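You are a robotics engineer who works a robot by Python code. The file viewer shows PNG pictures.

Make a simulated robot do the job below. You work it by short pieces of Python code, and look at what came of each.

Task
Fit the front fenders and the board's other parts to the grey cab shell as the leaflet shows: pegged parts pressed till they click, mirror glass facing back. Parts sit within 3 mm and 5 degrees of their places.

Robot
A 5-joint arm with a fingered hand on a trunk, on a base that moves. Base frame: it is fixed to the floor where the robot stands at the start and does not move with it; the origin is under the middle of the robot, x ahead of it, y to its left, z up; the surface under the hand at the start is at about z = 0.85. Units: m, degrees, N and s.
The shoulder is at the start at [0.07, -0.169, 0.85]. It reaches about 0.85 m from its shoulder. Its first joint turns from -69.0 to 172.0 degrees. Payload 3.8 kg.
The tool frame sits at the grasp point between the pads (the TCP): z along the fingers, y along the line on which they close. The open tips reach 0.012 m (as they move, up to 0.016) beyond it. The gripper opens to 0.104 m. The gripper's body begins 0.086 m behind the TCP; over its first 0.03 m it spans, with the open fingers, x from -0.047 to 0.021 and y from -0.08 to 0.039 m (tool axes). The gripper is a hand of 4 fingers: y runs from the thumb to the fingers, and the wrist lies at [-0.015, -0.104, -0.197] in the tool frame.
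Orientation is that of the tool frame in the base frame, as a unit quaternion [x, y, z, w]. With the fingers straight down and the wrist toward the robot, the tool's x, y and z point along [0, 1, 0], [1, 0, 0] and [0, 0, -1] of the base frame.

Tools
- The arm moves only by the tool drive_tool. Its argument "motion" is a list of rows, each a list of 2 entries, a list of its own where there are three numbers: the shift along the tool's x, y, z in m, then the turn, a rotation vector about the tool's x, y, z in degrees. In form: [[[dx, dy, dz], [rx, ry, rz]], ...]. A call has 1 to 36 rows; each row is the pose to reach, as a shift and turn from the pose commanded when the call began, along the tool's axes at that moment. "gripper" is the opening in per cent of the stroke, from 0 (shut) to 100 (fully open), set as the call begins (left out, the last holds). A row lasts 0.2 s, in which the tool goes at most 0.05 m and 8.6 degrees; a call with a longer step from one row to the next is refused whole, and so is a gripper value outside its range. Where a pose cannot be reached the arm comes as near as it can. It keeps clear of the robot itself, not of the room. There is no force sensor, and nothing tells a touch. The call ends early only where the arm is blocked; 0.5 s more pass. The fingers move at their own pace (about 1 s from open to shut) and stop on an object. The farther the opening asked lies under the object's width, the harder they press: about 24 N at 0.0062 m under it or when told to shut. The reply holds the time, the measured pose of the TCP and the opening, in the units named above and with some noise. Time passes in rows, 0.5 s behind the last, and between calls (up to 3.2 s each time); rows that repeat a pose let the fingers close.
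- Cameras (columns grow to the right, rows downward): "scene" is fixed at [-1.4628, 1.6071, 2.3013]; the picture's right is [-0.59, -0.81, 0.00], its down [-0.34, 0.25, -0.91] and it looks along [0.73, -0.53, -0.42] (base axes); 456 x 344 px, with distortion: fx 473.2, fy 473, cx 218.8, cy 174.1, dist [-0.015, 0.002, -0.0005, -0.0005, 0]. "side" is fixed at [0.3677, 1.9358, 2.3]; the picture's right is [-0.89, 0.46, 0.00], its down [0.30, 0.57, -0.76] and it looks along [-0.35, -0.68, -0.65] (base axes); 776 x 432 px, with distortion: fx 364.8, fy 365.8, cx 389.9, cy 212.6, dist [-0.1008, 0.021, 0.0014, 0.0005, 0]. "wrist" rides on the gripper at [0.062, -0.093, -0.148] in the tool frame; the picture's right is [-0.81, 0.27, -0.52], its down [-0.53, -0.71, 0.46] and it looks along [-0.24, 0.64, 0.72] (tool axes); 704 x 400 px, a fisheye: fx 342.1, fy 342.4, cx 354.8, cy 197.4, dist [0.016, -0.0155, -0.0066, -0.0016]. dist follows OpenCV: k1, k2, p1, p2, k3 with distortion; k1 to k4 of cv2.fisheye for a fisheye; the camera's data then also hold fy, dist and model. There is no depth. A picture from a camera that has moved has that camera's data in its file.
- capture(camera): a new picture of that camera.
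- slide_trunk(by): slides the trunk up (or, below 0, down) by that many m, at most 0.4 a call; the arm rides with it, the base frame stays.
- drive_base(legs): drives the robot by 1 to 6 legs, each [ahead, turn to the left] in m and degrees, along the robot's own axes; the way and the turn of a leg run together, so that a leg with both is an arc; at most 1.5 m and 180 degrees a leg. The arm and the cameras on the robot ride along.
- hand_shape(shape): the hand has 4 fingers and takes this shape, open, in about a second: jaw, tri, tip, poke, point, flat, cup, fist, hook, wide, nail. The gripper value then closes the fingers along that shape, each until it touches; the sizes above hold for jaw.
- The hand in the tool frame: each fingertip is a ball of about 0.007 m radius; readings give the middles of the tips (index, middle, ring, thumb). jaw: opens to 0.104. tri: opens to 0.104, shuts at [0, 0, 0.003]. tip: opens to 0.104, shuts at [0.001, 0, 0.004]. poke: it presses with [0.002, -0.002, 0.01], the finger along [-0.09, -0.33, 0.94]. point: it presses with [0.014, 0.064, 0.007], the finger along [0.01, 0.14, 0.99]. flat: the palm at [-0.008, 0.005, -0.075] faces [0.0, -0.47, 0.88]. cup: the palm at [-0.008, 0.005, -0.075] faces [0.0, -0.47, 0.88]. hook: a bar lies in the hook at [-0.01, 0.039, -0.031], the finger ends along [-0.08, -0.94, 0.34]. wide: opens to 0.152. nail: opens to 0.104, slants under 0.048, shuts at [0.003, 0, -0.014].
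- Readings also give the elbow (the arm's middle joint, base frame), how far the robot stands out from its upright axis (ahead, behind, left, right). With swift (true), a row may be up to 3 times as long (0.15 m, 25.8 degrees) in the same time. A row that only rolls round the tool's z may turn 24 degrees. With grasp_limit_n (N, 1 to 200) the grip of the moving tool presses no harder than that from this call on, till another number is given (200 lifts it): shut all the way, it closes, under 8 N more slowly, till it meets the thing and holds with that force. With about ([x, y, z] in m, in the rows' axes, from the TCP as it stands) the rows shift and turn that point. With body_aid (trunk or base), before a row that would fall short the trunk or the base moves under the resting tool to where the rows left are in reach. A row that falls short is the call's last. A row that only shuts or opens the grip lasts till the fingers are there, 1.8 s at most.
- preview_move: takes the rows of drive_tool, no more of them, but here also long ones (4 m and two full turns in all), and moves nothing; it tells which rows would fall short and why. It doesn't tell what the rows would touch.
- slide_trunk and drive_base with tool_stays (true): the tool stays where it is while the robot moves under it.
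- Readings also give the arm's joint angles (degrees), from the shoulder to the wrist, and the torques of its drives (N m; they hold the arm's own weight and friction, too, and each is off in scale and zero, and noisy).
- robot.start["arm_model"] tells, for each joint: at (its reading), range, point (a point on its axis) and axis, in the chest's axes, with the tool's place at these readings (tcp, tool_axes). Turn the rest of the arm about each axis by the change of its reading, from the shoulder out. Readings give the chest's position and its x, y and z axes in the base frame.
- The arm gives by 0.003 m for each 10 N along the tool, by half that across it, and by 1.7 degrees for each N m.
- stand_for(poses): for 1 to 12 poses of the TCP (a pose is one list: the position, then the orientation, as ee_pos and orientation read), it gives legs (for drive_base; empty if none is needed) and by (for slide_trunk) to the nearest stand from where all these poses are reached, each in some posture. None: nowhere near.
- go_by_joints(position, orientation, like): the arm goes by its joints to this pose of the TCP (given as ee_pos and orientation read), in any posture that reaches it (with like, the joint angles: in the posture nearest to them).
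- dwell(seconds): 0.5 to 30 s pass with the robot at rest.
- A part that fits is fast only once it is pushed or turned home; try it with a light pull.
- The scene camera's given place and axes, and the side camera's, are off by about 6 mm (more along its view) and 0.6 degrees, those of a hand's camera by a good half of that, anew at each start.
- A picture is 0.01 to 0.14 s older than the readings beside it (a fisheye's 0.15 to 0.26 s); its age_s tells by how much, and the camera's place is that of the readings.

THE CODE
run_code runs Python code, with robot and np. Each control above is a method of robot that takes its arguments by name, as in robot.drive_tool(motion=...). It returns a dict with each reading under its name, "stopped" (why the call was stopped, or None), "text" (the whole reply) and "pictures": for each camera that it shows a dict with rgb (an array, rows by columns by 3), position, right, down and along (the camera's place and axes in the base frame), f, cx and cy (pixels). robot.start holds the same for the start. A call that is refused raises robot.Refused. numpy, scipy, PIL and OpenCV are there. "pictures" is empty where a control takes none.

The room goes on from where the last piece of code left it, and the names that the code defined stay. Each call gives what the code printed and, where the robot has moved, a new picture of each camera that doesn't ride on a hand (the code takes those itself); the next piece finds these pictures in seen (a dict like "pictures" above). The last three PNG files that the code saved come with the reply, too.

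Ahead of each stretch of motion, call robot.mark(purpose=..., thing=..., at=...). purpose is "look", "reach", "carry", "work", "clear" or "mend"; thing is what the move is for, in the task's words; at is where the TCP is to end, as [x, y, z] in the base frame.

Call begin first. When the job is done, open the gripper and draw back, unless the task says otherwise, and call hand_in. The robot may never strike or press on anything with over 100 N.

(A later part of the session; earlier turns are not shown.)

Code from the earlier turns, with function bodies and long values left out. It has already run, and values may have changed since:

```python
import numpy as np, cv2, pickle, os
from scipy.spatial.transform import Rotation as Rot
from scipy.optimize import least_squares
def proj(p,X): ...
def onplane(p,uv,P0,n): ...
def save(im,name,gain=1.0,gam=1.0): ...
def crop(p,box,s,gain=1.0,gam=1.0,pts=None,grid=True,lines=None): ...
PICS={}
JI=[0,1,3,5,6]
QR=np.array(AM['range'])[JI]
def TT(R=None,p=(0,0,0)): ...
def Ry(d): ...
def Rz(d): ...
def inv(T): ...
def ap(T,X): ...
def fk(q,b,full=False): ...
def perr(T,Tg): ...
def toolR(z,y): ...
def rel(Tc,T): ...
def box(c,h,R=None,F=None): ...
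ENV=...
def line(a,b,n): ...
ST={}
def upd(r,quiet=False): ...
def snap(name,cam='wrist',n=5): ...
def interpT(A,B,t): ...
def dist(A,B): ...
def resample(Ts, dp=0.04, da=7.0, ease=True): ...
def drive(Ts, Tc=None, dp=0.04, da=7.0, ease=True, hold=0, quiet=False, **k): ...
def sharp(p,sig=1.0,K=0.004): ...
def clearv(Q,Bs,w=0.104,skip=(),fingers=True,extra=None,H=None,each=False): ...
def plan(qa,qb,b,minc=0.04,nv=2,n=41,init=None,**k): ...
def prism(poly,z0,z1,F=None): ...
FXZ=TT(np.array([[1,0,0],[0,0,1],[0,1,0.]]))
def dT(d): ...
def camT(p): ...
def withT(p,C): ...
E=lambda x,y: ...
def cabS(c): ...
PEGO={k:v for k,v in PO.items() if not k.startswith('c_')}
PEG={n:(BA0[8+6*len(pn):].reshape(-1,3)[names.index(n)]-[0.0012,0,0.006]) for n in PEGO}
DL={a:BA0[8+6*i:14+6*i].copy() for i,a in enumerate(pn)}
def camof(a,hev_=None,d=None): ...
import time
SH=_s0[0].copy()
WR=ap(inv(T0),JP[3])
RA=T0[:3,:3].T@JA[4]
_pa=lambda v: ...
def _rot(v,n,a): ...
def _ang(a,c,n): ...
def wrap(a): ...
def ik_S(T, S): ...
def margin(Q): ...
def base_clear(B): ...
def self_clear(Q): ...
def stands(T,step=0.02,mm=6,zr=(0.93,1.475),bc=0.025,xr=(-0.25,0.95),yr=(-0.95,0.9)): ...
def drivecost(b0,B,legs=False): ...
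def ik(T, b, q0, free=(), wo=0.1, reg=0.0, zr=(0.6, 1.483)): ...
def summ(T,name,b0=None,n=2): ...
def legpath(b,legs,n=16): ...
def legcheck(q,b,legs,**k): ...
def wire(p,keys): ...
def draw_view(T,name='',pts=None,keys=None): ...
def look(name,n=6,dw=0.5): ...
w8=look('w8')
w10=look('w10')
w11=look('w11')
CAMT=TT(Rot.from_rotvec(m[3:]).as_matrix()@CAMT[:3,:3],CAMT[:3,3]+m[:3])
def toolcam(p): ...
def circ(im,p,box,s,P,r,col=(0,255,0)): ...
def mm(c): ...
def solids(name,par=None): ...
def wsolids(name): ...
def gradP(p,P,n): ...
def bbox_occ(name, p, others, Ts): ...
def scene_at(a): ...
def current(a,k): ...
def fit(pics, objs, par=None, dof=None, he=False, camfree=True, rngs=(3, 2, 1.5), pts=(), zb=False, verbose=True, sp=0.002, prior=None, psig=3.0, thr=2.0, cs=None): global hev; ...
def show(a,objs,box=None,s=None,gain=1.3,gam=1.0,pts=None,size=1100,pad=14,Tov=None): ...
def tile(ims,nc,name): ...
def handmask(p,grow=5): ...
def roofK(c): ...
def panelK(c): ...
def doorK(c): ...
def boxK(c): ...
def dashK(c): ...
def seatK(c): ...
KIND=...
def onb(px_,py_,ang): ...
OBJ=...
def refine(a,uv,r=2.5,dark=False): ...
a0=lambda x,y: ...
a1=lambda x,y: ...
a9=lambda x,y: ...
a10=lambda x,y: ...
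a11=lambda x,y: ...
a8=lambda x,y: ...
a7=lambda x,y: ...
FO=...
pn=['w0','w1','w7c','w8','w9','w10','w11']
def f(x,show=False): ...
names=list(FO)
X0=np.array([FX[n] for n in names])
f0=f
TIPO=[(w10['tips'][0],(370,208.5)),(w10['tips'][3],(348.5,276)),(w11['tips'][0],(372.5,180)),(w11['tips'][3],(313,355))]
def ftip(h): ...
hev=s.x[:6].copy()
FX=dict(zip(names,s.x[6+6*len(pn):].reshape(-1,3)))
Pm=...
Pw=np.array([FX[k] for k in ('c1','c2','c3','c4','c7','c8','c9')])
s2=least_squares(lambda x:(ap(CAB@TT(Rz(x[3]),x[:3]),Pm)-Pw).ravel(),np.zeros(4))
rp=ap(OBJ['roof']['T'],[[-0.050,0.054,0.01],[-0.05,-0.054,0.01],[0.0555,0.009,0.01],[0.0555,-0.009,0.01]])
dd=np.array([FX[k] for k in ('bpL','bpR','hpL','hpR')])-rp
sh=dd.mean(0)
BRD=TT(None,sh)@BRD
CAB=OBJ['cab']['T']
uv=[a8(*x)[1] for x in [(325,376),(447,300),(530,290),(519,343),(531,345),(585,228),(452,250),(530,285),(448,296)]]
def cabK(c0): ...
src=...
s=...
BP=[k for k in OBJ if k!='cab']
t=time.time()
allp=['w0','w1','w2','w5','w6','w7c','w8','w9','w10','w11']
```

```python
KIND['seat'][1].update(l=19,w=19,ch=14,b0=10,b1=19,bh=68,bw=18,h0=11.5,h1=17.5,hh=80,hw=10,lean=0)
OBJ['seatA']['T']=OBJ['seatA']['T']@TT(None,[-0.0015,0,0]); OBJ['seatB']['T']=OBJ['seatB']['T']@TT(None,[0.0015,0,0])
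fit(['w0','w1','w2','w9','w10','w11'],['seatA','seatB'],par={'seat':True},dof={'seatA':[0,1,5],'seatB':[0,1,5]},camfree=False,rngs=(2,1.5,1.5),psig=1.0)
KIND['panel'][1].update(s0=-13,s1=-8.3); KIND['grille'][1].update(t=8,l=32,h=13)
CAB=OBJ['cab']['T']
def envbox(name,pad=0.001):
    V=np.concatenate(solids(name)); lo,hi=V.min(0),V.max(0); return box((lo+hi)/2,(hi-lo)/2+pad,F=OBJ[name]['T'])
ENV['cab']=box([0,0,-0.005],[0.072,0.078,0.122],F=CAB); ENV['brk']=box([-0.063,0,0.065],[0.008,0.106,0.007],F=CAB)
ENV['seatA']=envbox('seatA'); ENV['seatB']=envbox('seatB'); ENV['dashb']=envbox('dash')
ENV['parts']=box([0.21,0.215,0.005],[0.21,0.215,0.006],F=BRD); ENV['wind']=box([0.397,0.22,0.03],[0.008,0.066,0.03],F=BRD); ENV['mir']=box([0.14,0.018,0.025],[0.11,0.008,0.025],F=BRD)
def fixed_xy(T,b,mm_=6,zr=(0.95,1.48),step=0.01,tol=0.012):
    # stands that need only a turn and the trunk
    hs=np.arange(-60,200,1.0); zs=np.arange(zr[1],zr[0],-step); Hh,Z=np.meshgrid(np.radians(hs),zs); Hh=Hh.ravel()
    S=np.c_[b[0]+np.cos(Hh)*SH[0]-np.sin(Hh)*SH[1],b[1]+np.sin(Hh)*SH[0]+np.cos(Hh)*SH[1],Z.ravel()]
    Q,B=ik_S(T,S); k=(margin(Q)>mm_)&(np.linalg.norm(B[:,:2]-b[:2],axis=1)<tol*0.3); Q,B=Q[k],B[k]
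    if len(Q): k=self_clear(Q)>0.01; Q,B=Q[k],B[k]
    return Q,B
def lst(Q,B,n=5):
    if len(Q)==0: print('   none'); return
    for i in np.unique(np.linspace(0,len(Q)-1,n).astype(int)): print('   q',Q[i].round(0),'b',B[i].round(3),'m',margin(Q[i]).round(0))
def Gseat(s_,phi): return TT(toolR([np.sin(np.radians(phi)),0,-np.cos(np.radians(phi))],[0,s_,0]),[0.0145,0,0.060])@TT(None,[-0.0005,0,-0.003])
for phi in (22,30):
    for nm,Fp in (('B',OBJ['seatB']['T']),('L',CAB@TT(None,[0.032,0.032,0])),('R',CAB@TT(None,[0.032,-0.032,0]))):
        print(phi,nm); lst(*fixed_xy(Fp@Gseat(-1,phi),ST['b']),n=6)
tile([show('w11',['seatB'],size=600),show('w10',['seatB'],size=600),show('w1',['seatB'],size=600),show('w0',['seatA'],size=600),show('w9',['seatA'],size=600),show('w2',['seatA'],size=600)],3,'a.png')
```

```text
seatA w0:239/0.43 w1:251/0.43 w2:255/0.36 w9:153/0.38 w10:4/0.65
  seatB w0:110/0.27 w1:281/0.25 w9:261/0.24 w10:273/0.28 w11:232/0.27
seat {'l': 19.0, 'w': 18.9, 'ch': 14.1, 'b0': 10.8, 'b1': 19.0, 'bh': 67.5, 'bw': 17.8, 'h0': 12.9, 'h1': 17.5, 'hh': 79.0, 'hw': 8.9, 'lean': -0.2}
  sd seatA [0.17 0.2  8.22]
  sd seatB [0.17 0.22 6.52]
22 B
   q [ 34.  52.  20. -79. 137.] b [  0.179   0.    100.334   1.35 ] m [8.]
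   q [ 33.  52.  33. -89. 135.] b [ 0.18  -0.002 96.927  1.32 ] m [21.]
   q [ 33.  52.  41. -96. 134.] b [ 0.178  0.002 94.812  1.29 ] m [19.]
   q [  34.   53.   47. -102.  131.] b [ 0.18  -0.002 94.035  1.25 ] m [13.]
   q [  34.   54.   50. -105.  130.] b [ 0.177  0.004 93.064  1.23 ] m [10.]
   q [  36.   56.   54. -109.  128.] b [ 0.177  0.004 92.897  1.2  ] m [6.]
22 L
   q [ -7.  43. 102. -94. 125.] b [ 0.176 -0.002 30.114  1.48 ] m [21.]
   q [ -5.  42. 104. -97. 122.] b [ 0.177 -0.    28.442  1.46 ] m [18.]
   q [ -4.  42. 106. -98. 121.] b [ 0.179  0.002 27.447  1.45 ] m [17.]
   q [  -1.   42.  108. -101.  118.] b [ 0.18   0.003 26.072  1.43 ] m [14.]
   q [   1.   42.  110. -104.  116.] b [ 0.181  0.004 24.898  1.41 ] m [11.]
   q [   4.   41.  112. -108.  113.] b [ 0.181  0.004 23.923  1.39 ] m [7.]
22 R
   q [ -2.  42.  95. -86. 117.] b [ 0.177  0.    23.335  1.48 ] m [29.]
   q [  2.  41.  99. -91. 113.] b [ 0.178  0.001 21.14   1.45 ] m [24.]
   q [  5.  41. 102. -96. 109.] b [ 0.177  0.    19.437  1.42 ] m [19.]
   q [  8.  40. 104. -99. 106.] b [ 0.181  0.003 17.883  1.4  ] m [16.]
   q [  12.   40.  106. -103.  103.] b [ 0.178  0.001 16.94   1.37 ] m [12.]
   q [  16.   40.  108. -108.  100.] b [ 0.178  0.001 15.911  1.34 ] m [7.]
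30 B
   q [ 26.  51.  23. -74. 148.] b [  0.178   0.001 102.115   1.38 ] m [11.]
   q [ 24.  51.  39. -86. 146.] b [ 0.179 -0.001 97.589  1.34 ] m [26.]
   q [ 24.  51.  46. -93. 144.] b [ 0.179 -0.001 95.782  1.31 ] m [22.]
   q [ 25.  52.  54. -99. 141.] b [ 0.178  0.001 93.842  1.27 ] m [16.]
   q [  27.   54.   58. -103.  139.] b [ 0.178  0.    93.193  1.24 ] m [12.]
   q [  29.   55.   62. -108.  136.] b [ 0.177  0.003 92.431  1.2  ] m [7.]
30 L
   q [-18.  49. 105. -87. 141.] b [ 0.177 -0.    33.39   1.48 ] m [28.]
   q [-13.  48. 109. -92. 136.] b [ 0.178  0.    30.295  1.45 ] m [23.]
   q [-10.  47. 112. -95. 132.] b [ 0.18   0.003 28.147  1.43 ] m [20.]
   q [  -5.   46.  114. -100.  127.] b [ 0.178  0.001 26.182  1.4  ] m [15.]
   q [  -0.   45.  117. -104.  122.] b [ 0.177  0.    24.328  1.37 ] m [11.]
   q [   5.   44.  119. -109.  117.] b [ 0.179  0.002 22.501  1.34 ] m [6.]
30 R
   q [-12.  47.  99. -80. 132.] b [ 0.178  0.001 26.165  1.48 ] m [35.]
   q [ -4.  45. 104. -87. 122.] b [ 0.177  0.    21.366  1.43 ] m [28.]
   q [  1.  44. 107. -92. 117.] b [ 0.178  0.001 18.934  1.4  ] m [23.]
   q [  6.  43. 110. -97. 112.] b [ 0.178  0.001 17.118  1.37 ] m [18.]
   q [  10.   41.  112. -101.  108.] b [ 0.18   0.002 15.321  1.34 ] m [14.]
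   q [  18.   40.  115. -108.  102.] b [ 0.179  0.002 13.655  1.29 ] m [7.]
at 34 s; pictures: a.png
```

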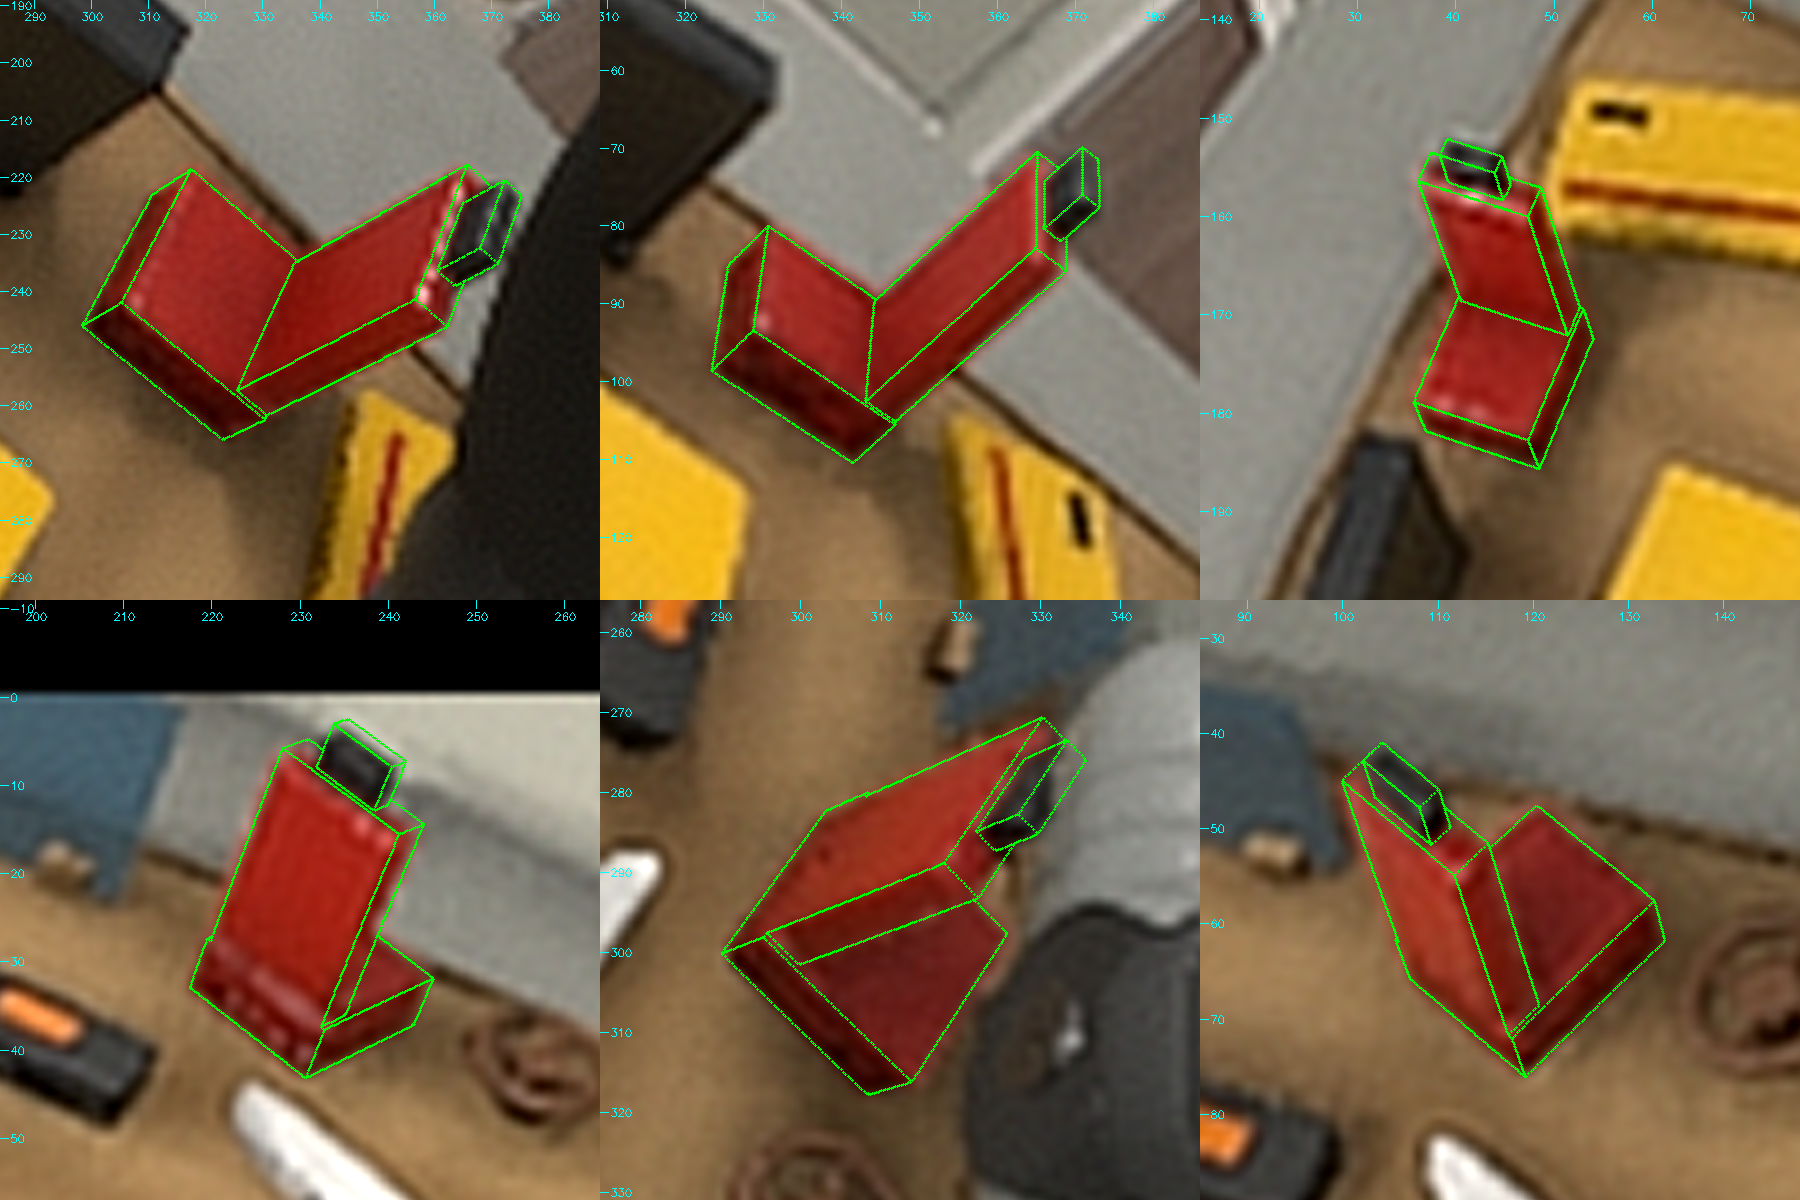

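```python
lib9=r'''
def ik(T,b,q0,free=(),wo=0.02,reg=0.0,zr=(0.6,1.483),at=(0,0,0)):
    b=np.array(b,float); free=list(free); sc=np.array([100,100,1,100.])[free]; A=TT(None,at); TA=T@A
    def f(x):
        bb=b.copy(); bb[free]=x[5:]/sc; e=perr(fk(x[:5],bb)@A,TA); return np.r_[e[:3],e[3:]*wo,(x[5:]-b[free]*sc)*reg]*1000
    lo=np.r_[QR[:,0],(np.array([-9,-9,-400,zr[0]])[free])*sc]; hi=np.r_[QR[:,1],(np.array([9,9,400,zr[1]])[free])*sc]
    s=least_squares(f,np.clip(np.r_[q0,b[free]*sc],lo+1e-3,hi-1e-3),bounds=(lo,hi),max_nfev=100); bb=b.copy(); bb[free]=s.x[5:]/sc
    d,a=dist(fk(s.x[:5],bb)@A,TA); return s.x[:5],bb,d*1000,a
def now():
    p=robot.capture(camera='wrist')['pictures']['wrist']; T=camT(p)@inv(CAMT); return T
def sync():
    T=now(); q,b,d,a=ik(T,ST['b'],ST['q'],free=[2],reg=3e-4,wo=0.05); return q,b,T
def lin(q,b,Tl,at=(0,0,0),n=6):
    # straight pieces through the poses Tl, each put on what the arm can reach
    Q=[np.array(q)]; A=fk(q,b); err=[]
    for T in Tl:
        for t in np.linspace(0,1,n+1)[1:]:
            qq,_,d,a=ik(interpT(A,T,t),b,Q[-1],at=at); Q.append(qq)
        A=T; err.append((round(d,2),round(a,2)))
    return np.array(Q),err
def run(Q,b,**k):
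    return drive([fk(q,b) for q in Q],**k)
def tip_spheres(w,shape='tip'):
    h=w/2+0.007; L=[]; zt=0.003 if shape!='nail' or w>0.048 else -0.0145
    for t in (0,0.03,0.06): L.append([*(WR+RA*t),0.036])
    for t in (0.09,0.115,0.14):
        for dx in (-0.014,0.018): L.append([*(WR+RA*t+[dx,0,0]),0.02])
    for dx in (-0.02,0.0,0.024): L.append([*(WR+RA*0.165+[dx,0,0]),0.014])
    L.append([0.062,-0.093,-0.152,0.02]); L.append([0.035,-0.085,-0.15,0.015])
    fingers={'tip':[0.002],'nail':[0.002],'tri':[0.008,-0.009],'jaw':[0.006,-0.011,-0.028],'wide':[0.006,-0.011,-0.028]}[shape]
    out=0.012 if zt<0 else 0
    for x,xk in zip(fingers,(0.01,-0.012,-0.034)):
        pip=np.array([(x+xk)/2,h*0.62+0.022+out/2,-0.036]); dip=np.array([x,h*0.95+0.004+out,zt-0.016])
        for P in line([xk,0.012,-0.07],pip,4): L.append([*P,0.01])
        for P in line(pip,dip,4)[1:]: L.append([*P,0.0085])
        for P in line(dip,[x,h,zt],4)[1:]: L.append([*P,0.007])
    for xk,tp in ((-0.012,[-0.009,-0.004,-0.047]),(-0.034,[-0.025,-0.008,-0.055]))[len(fingers)-1:]:
        pip=np.array([xk,0.028,-0.034]); dip=np.array([xk*0.9,0.006,-0.031])
        for P in np.r_[line([xk,0.012,-0.07],pip,3),line(pip,dip,3)[1:],line(dip,tp,3)[1:]]: L.append([*P,0.0095])
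    mcp=np.array([0.0,-h*0.35-0.028,-0.05]); ip=np.array([0,-h*0.8-0.008-out,zt-0.022])
    for P,r in zip(line([0.0,-0.042,-0.1],mcp,4),(0.02,0.02,0.017,0.013)): L.append([*P,r])
    for P in line(mcp,ip,4)[1:]: L.append([*P,0.0095])
    for P in line(ip,[0,-h,zt],4)[1:]: L.append([*P,0.0072])
    return np.array(L)
def look(name,n=5,dw=0.5):
    if dw: upd(robot.dwell(seconds=dw),True)
    p=snap(name,n=n); p['tips']=np.array(ST['r']['fingertips']); p['shape']=ST['r']['shape']; p['mask']=handmask(p)
    p['scene']={k:(o.get('ver',0),o['T'].copy()) for k,o in OBJ.items()}; DL[name]=np.zeros(6); return p
def toolof(a): return camT(camof(a))@inv(CAMT@dT(hev))
def moved(k,T):
    o=OBJ[k]
    if o.get('ver',0)==0: o['T0']=o['T'].copy()
    for p in PICS.values():
        if p.get('scene') and k in p['scene'] and p['scene'][k][0]==o.get('ver',0): p['scene'][k]=(o.get('ver',0),o['T'].copy())
    o['ver']=o.get('ver',0)+1; o['T']=T.copy(); o['onboard']=False
def rep(D): return (D[:3,3]*1000).round(2),np.degrees(Rot.from_matrix(D[:3,:3]).as_rotvec()).round(2)
'''
open('lib9.py','w').write(lib9); exec(lib9)
G=Gseat(-1,27); Tg=OBJ['seatB']['T']@G
qg,bg,d,a=ik(Tg,np.r_[ST['b'][:2],97,ST['b'][3]],[28,52,38,-88,142],free=[2]); print(qg,bg,d,a)
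print(legcheck(ST['q'],ST['b'],[[0,bg[2]-ST['b'][2]]]))
Tp=Tg@TT(None,[0,0,-0.07]); qp,_,d,a=ik(Tp,bg,qg); print(qp,d,a)
Q,Ts=plan(ST['q'],qp,bg,0.04,H=tip_spheres(0.07)); print(clearv(Q,bg,each=True,H=tip_spheres(0.07)),len(resample(Ts)),self_clear(Q).min(),np.ptp([T[:3,3] for T in Ts],axis=0))
print(clearv([qg],bg,each=True,H=tip_spheres(0.055)))
```

```text
[ 27.1555  50.757   38.3418 -88.2806 141.4931] [ 0.1782  0.001  96.6312  1.33  ] 4.577566798522238e-13 2.3302313108897596e-14
({}, 0.038, array([ 0.1782,  0.001 , 96.6312,  1.33  ]))
[  21.4498   53.4259   56.9358 -108.7053  142.2178] 0.17124685295300038 7.433832560911774
{'seatB': 0.0357} 31 0.15579662957686718 [0.1633 0.1237 0.0528]
{'bench': 0.0579, 'board': 0.0429, 'parts': 0.0407, 'dashb': 0.0164, 'seatB': -0.0043}
at 34 s; pictures: none, as the robot has not moved
```

```python
robot.mark(purpose='reach',thing='seat',at=Tg[:3,3].tolist())
upd(robot.drive_base(legs=[[0,round(bg[2]-ST['b'][2],1)]]))
q,b,T=sync(); print(q-ST['q'],b-ST['b'])
Tp=Tg@TT(None,[0.008,0,-0.05]); qp,_,d,a=ik(Tp,b,qg); print(qp,d,a,ik(Tg,b,qg)[2:])
Q,Ts=plan(q,qp,b,0.04,H=tip_spheres(0.07)); print(clearv(Q,b,each=True,H=tip_spheres(0.07)))
print(robot.preview_move(motion=[rel(Ts[0],T) for T in resample(Ts,da=7.8)])['text'][:200])
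drive(Ts,da=7.8,gripper=58); w12=look('w12'); print(ST['r']['fingertips'],ST['r']['gripper_width'],rep(inv(Ts[-1])@toolof('w12')))
tile([show('w12',['seatB','dash','roof','doorL','bumper','hl1'],(100,0,560,400),3)],1,'a.png')
```

```text
t 36.1 stop None tcp [0.7209, 0.4995, 1.0268] q [-47.1 102.8  60.1  49.7  67.8] b [ 0.1785  0.0009 96.8919  1.33  ] w 0.099 tq [ 8.02 11.38 -0.57  0.4   0.03]
[ 0.0695 -0.046   0.0209  0.3025 -0.197 ] [ 0.     0.    -0.277  0.   ]
[  24.1762   52.9852   50.4454 -102.215   141.1711] 0.11670353059665259 4.892654484974942 (np.float64(0.00011102760771954037), np.float64(0.004238105754216491))
{'dashb': 0.0593, 'seatB': 0.0257}
would fall short: row 25, 26, 27, 28 (row 25: the arm can't take that pose from this posture; short by 0.016 m and 347.0 degrees; another posture of the arm reaches the last pose; with body_aid the ro
t 42.1 stop None tcp [0.8634, 0.4044, 0.965] q [  24.2   52.9   50.4 -102.3  141.6] b [ 0.1784  0.0012 96.8514  1.3304] w 0.0617 tq [ 8.02 14.09  5.91 -0.06  0.08]
    joints allow a turn about the tool's z of : [30.0, -10.0]
   err mm [-2.1  1.6 -0.9] deg [ 0.2 -0.1 -0.2]
[[-0.0001, 0.0368, 0.0038], [-0.0088, -0.0043, -0.0469], [-0.0254, -0.0076, -0.055], [0.0006, -0.0379, 0.0038]] 0.0617 (array([-0.51, -1.01, -0.32]), array([0.08, 0.14, 0.08]))
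at 43 s; pictures: scene, side, a.png
```

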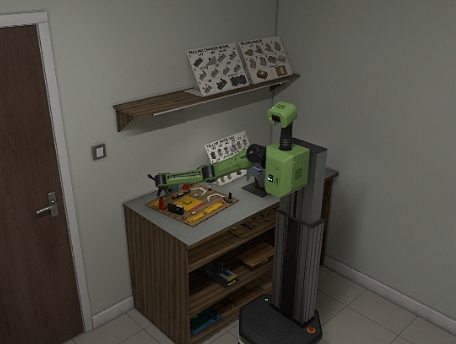

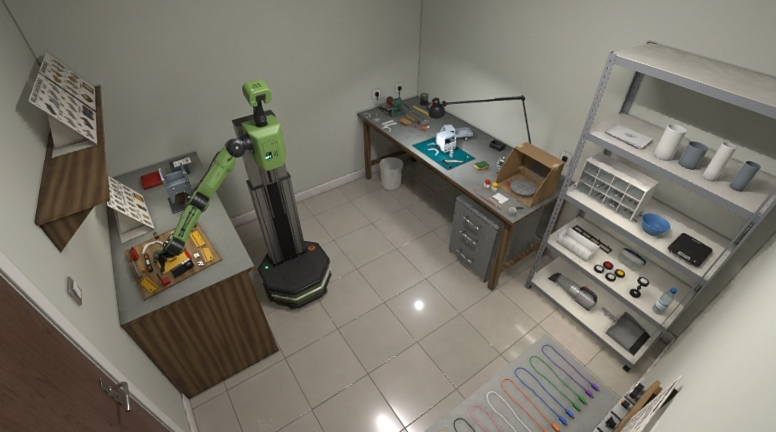

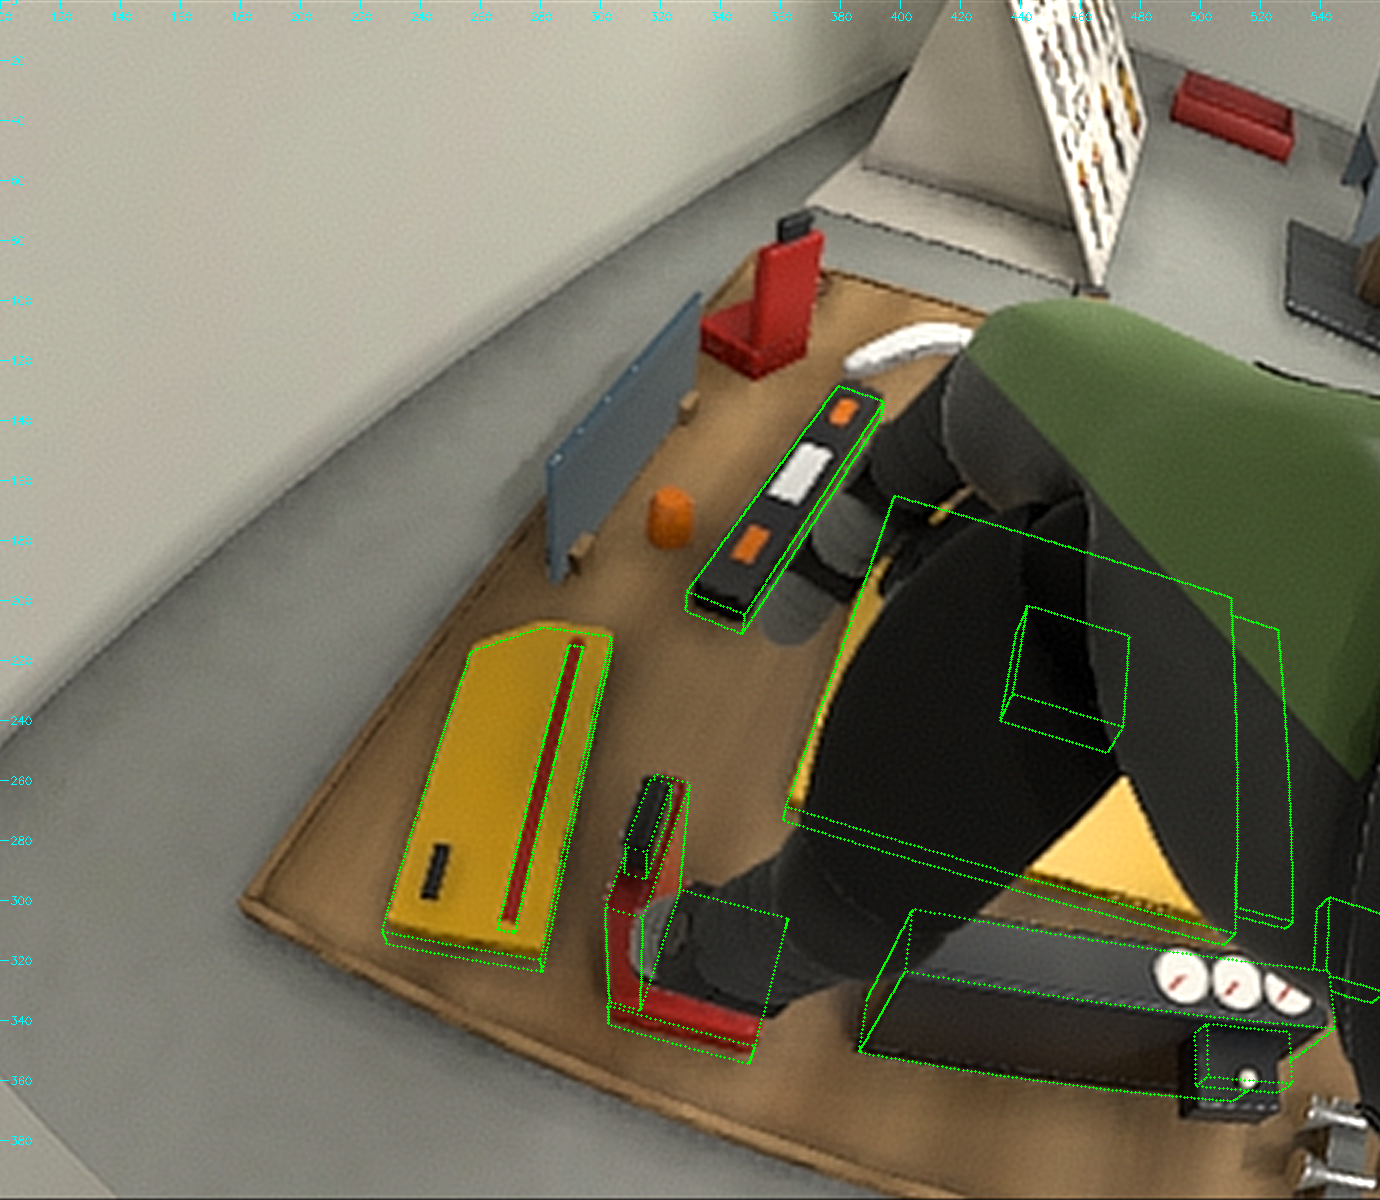

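```python
def drive(Ts,Tc=None,dp=0.04,da=7.5,ease=True,hold=0,quiet=False,check=True,**k):
    Tc=Ts[0] if Tc is None else Tc
    P=resample(Ts,dp,da,ease); P+=[P[-1]]*hold; nr=len(P)
    while P:
        n=1
        while n<min(len(P),36) and dist(Tc,P[n])[1]<168: n+=1
        if 0<len(P)-n<4: n=max(1,len(P)//2)
        rows=[rel(Tc,T) for T in P[:n]]
        if check:
            pv=robot.preview_move(motion=rows)
            if 'would fall short' in pv: raise RuntimeError(pv['text'])
        r=upd(robot.drive_tool(motion=rows,**k),True); Tc=P[n-1]; P=P[n:]
        if r['stopped'] or 'short' in r['text']: print('!!',r['stopped'],[l for l in r['text'].split('\n') if 'short' in l or 'block' in l]); break
    e=perr(ST['T'],Ts[-1])
    if not quiet: print('rows',nr,'t',r['t'],'q',ST['q'],'z',ST['b'][3],'w',r['gripper_width'],'tq',np.array(r['joint torques'])[JI],'err',(e[:3]*1000).round(1),np.degrees(e[3:]).round(1))
    return r
KIND['dash'][1].update(bx=24,by0=20,by1=44,bz0=40,bz1=47)
allp.append('w12'); BP=[k for k in OBJ if k!='cab']
fit(allp,list(OBJ),par={k:True for k in ('door','dash','seat','roof','bumper','panel','cab')},dof={**{k:[0,1,5] for k in BP},'cab':[0,1,2,5]},he=True,zb=True,rngs=(3,2,1.5,1.5),psig=1.0)
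print(OBJ['cab']['T'][:3,3],OBJ['roof']['T'][2,3],ftip(hev)*2)
tile([show('w12',['seatB','dash','doorL','bumper','seatA'],(200,60,560,400),3.8)],1,'a.png')
c=toolcam(w12); print(proj(c,w12['tips'][[0,3]]))
```

```text
cab w0:169/0.20 w1:409/0.26 w2:434/0.26 w5:1044/0.18 w6:638/0.18 w7c:993/0.24 w8:747/0.24 w12:1012/0.28
  roof w0:743/0.19 w1:759/0.24 w2:471/0.25 w9:726/0.25 w10:741/0.25 w11:620/0.17 w12:26/1.33
  panel w0:542/0.17 w1:544/0.08 w2:413/0.11 w9:537/0.11 w10:538/0.12 w11:389/0.15
  doorR w0:308/0.21 w1:381/0.06 w9:465/0.15 w10:445/0.17 w11:462/0.18
  doorL w0:69/0.23 w1:435/0.24 w2:90/0.28 w9:440/0.25 w10:367/0.23 w11:109/0.28 w12:443/0.21
  grille w0:146/0.39 w1:135/0.31 w2:144/0.40 w9:147/0.36 w10:143/0.67
  bumper w0:248/0.27 w1:263/0.29 w2:244/0.16 w9:255/0.21 w10:261/0.20 w11:79/0.13 w12:93/0.17
  hl1 w0:82/0.39 w1:82/0.38 w9:87/0.29 w10:87/0.30 w11:87/0.49
  hl2 w0:85/0.40 w1:87/0.64 w2:86/0.37 w9:86/0.31 w10:87/0.41 w11:13/0.37
  dash w0:248/0.33 w1:293/0.44 w9:285/0.26 w10:281/0.24 w11:244/0.28 w12:185/0.21
  seatB w0:108/0.28 w1:275/0.22 w9:258/0.22 w10:267/0.21 w11:229/0.24 w12:104/0.45
  seatA w0:267/0.47 w1:269/0.40 w2:270/0.43 w9:165/0.32 w10:5/0.74 w12:272/0.45
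he [ 1.93  4.36 -3.17 -2.75  3.04  0.25] sd [0.35 0.37 0.44 0.69 0.61 0.64]
  cam w0 [ 0.3  0.8 -0.8  0.1 -0.5  1.4]
  cam w1 [-0.5 -0.8  1.5  1.4  0.  -1.6]
  cam w2 [ 2.7  0.2  0.1  1.1 -4.5  2.2]
  cam w5 [ 0.4  1.2 -0.9 11.1  1.5 -3. ]
  cam w6 [  1.4  -2.8   2.9 -16.6 -17.6   9.5]
  cam w7c [-0.3  0.6 -0.1  0.1  1.  -0.5]
  cam w8 [-0.4 -0.  -0.4 -0.8 -0.4 -0.2]
  cam w9 [ 0.6  0.1  0.8 -0.5 -0.2 -0.8]
  cam w10 [-0.  -0.3 -0.8  1.3 -1.3  0.5]
  cam w11 [ 0.2 -0.1 -0.1  0.3 -0.5  0. ]
  cam w12 [-0.  -0.1 -0.4 -2.   1.9  1.1]
door {'l': 58.1, 'h': 21.9, 'cx': -43.5, 'cy': 1.6, 't': 8.2, 'sx0': -51.8, 'sx1': 51.3, 's0': -13.8, 's1': -9.1}
dash {'d': 8.7, 'l': 55.2, 'h': 53.5, 'bx': 24.8, 'by0': 20.4, 'by1': 43.6, 'bz0': 39.7, 'bz1': 46.1}
seat {'l': 19.0, 'w': 18.7, 'ch': 13.9, 'b0': 11.2, 'b1': 19.2, 'bh': 68.3, 'bw': 17.6, 'h0': 12.8, 'h1': 18.6, 'hh': 77.7, 'hw': 8.3, 'lean': -0.7}
roof {'hl': 71.7, 'hw': 77.2, 't': 7.9, 'bx0': -23.4, 'bx1': 14.5, 'bw': 21.1, 'bh': 22.2, 'vl': 21.1, 'vw': 67.2, 'vz0': 2.5, 'vz1': 7.4}
bumper {'l': 74.3, 'h': 10.9, 't': 9.9}
panel {'wb': 65.8, 'wt': 71.9, 'h': 23.9, 't': 8.0, 'sw': 61.5, 's0': -12.8, 's1': -8.3}
cab {'hw': 74.7, 'hl': 69.7, 'ts': 6.0, 'tr': 5.8, 'tf': 10.0, 'zs': 55.8, 'zt': 111.8, 'zb': -63.8, 'rpx': 13.6, 'rpy': 14.6, 'fpx': 13.8, 'fpy': 9.7, 'rib': 5.0, 'r1': 2.9, 'r2': 6.8, 'zw0': 69.8, 'zw1': 102.6, 'bx0': -69.8, 'bx1': -56.0, 'by': 103.4, 'bz0': 58.9, 'bz1': 64.1, 'a0': -53.0, 'a1': -18.6, 'a2': 28.8, 'a3': 60.6, 'zb2': -62.2}
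  sd roof [0.3  0.29 1.08]
  sd panel [0.28 0.28 1.11]
  sd doorR [0.35 0.34 1.56]
  sd doorL [0.39 0.4  1.54]
  sd grille [0.3  0.27 4.06]
  sd bumper [0.37 0.34 1.5 ]
  sd hl1 [ 0.35  0.33 10.87]
  sd hl2 [ 0.32  0.3  12.29]
  sd dash [0.33 0.35 2.2 ]
  sd seatB [0.39 0.39 4.93]
  sd seatA [0.37 0.35 6.38]
  sd cab [0.37 0.34 0.61 0.93]
[ 0.7347 -0.2826  0.9748] 0.8556712749611904 [ 0.0033 -0.946   0.2559  0.6749  1.7368 -1.3792 -0.9366  0.4427]
[[363.282  204.5659]
 [322.9888 313.643 ]]
at 43 s; pictures: a.png
```

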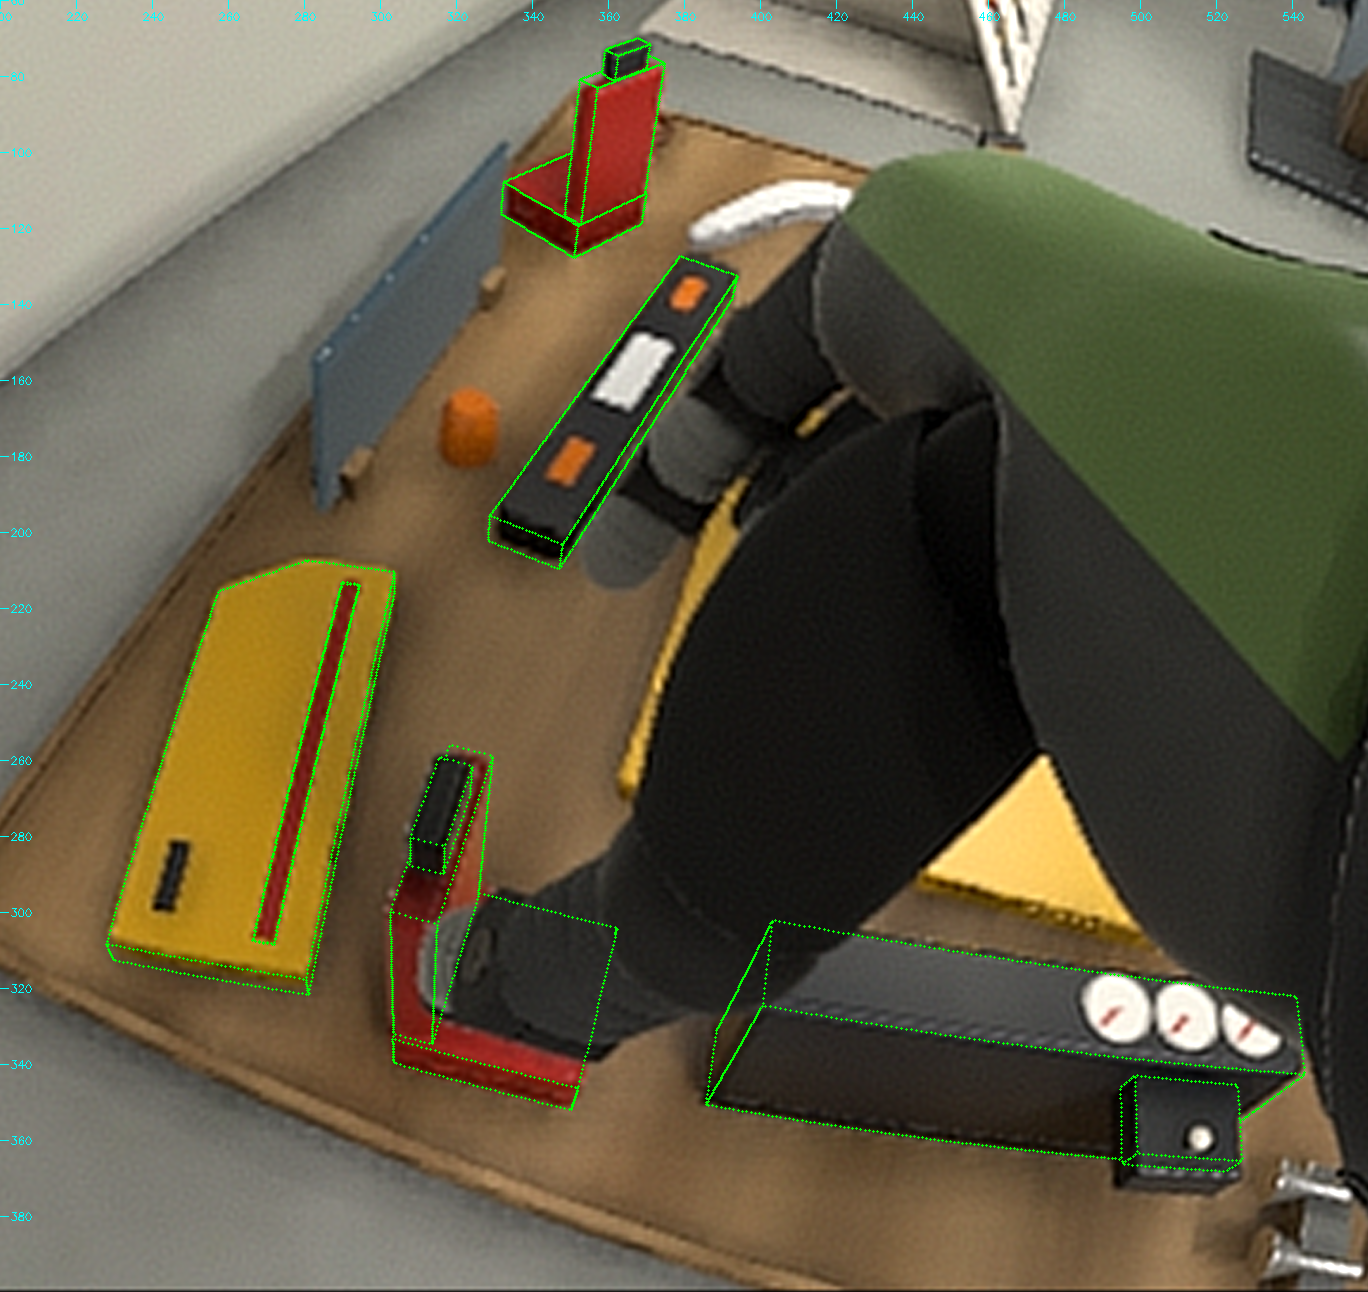

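```python
def sync(a=None):
    T=now() if a is None else toolof(a); q,b,d,e=ik(T,ST['b'],ST['q'],free=[2],reg=1e-4,wo=0.05); return q,b,T
G=TT(toolR([np.sin(np.radians(27)),0,-np.cos(np.radians(27))],[0,-1,0]),[0.015,0,0.060])@TT(None,[-0.0003,0.0005,-0.0038])
Tg=OBJ['seatB']['T']@G; q,b,T=sync('w12'); print(b,ST['b'],rep(inv(fk(q,b))@T))
Q,err=lin(q,b,[Tg]); print(err)
run(Q,b,dp=0.02); w13=look('w13'); 
fit(['w13'],['seatB','dash','doorL','bumper','seatA','cab'],rngs=(2,1.5))
print(rep(inv(Tg)@toolof('w13')),ap(inv(OBJ['seatB']['T'])@toolof('w13'),w13['tips'][[0,3]])*1000)
tile([show('w13',['seatB','dash','doorL'],(240,150,440,350),6)],1,'a.png')
```

```text
[ 0.1784  0.001  96.6067  1.3304] [ 0.1784  0.001  96.8514  1.3304] (array([-0.,  0., -0.]), array([ 0., -0.,  0.]))
[(np.float64(0.01), np.float64(0.48))]
rows 4 t 43.7 q [ 26.6  51.   39.1 -88.8 141.2] z 1.3304 w 0.0617 tq [ 8.51 13.74  5.88  0.13  0.04] err [-1.   1.4  0.8] [-0.2 -0.   0.1]
  seatB w13:124/0.67
  dash w13:77/0.28
  doorL w13:437/0.22
  bumper w13:90/0.21
  seatA w13:256/0.37
  cab w13:689/0.30
  cam w13 [-0.5 -0.4  0.8 -2.3 -0.3 -0.9]
(array([ 0.14, -0.7 , -1.44]), array([-0.54,  0.01, -0.11])) [[ 14.0264 -36.6379  61.5059]
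 [ 14.8415  38.06    61.1301]]
at 44 s; pictures: scene, side, a.png
```

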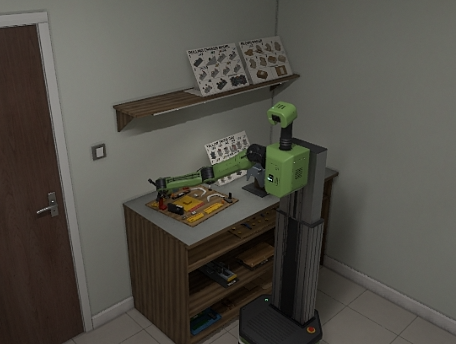

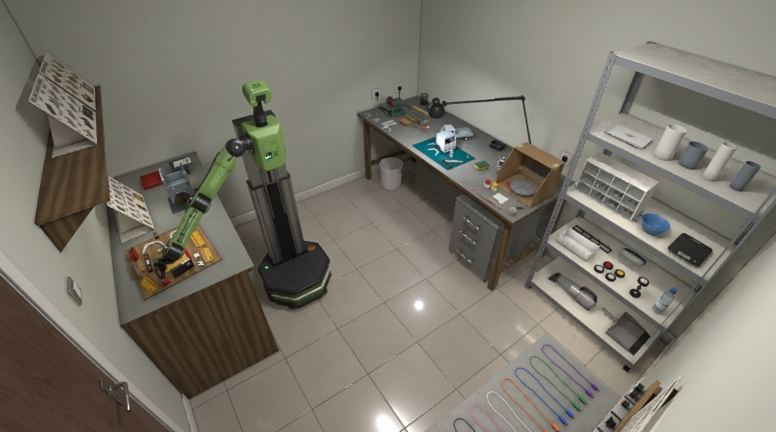

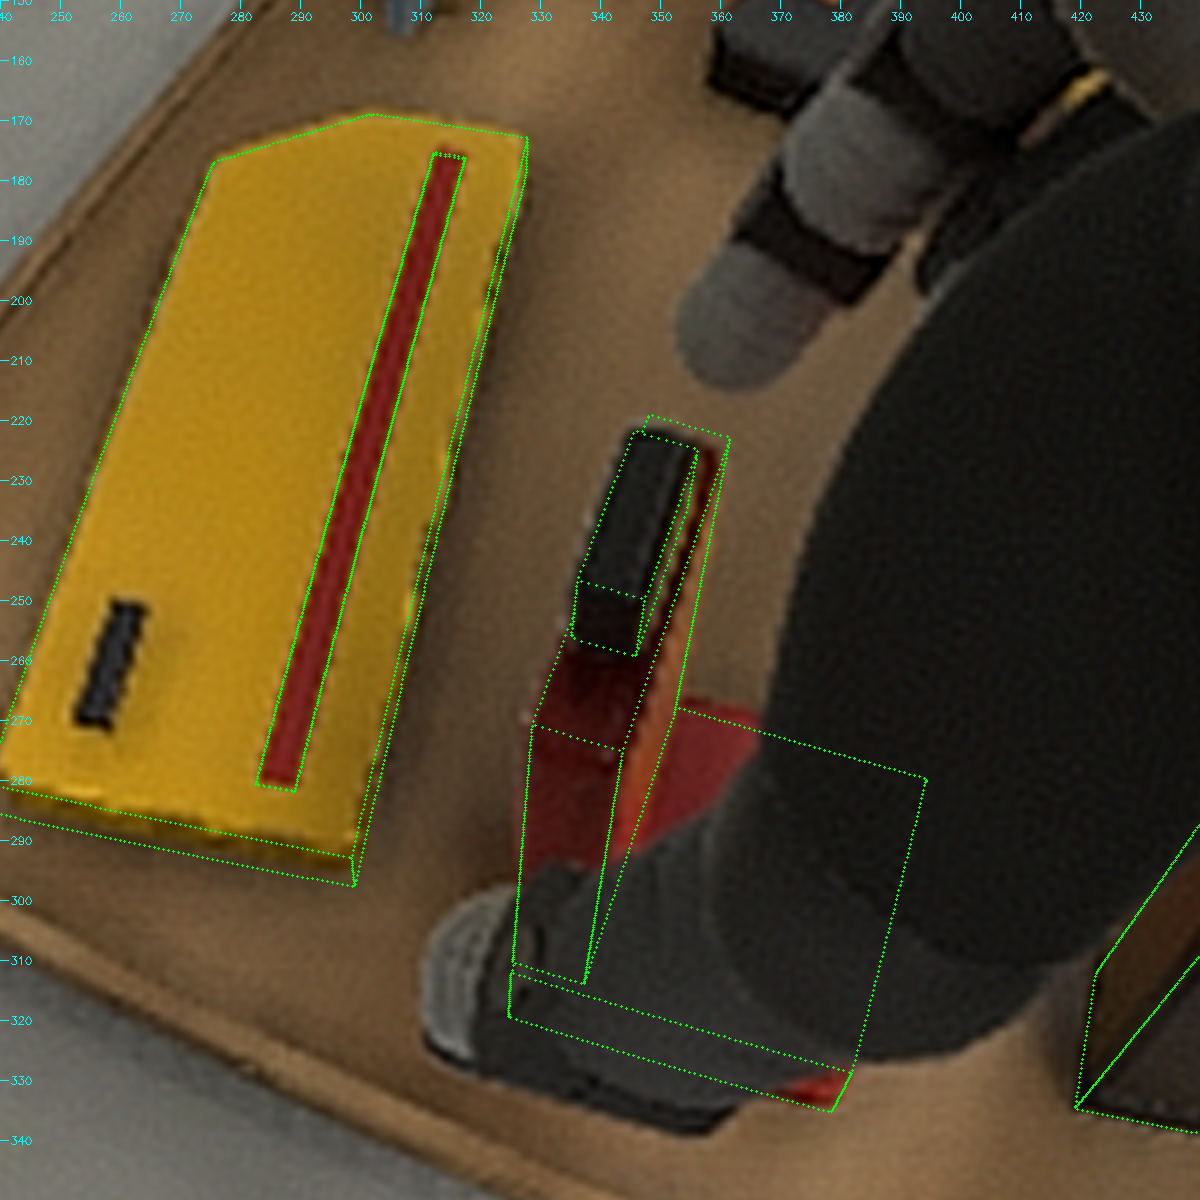

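```python
def grip(g,lim=None,n=1):
    k={} if lim is None else dict(grasp_limit_n=lim)
    r=upd(robot.drive_tool(motion=[[[0,0,0],[0,0,0]]]*n,gripper=g,**k),True); print('grip t',r['t'],'w',r['gripper_width'],'tips',r['fingertips'][0],r['fingertips'][-1],r['stopped']); return r
grip(0,20); w14=look('w14',dw=0)
q,b,T=sync(); Tl=TT(None,[0,0,0.05])@T
robot.mark(purpose='carry',thing='seat',at=(CAB@TT(None,[0.032,0.032,0])@G)[:3,3].tolist())
Q,err=lin(q,b,[Tl]); print(err); run(Q,b,dp=0.025); w15=look('w15'); print(ST['r']['gripper_width'],w15['tips'])
INH=inv(toolof('w13'))@OBJ['seatB']['T']
moved('seatB',toolof('w15')@INH); w15['scene']['seatB']=(OBJ['seatB']['ver'],OBJ['seatB']['T'])
tile([show('w14',['seatB'],(270,180,430,360),5),show('w15',['seatB'],(270,180,430,360),5)],2,'a.png')
```

```text
grip t 46.1 w 0.0311 tips [0.0013, 0.0195, 0.0034] [0.0001, -0.0268, 0.0033] None
[(np.float64(0.07), np.float64(2.81))]
rows 2 t 47.0 q [ 26.7  54.   45.8 -97.8 138.4] z 1.3304 w 0.0301 tq [ 8.2  14.93  5.83  0.    0.03] err [ 2.  -1.9 -2.3] [-0.2  0.2  0.2]
0.0301 [[-0.0001  0.02    0.0037]
 [-0.0089 -0.0027 -0.0582]
 [-0.0241 -0.0046 -0.0661]
 [ 0.0001 -0.0268  0.0033]]
at 48 s; pictures: scene, side, a.png
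```

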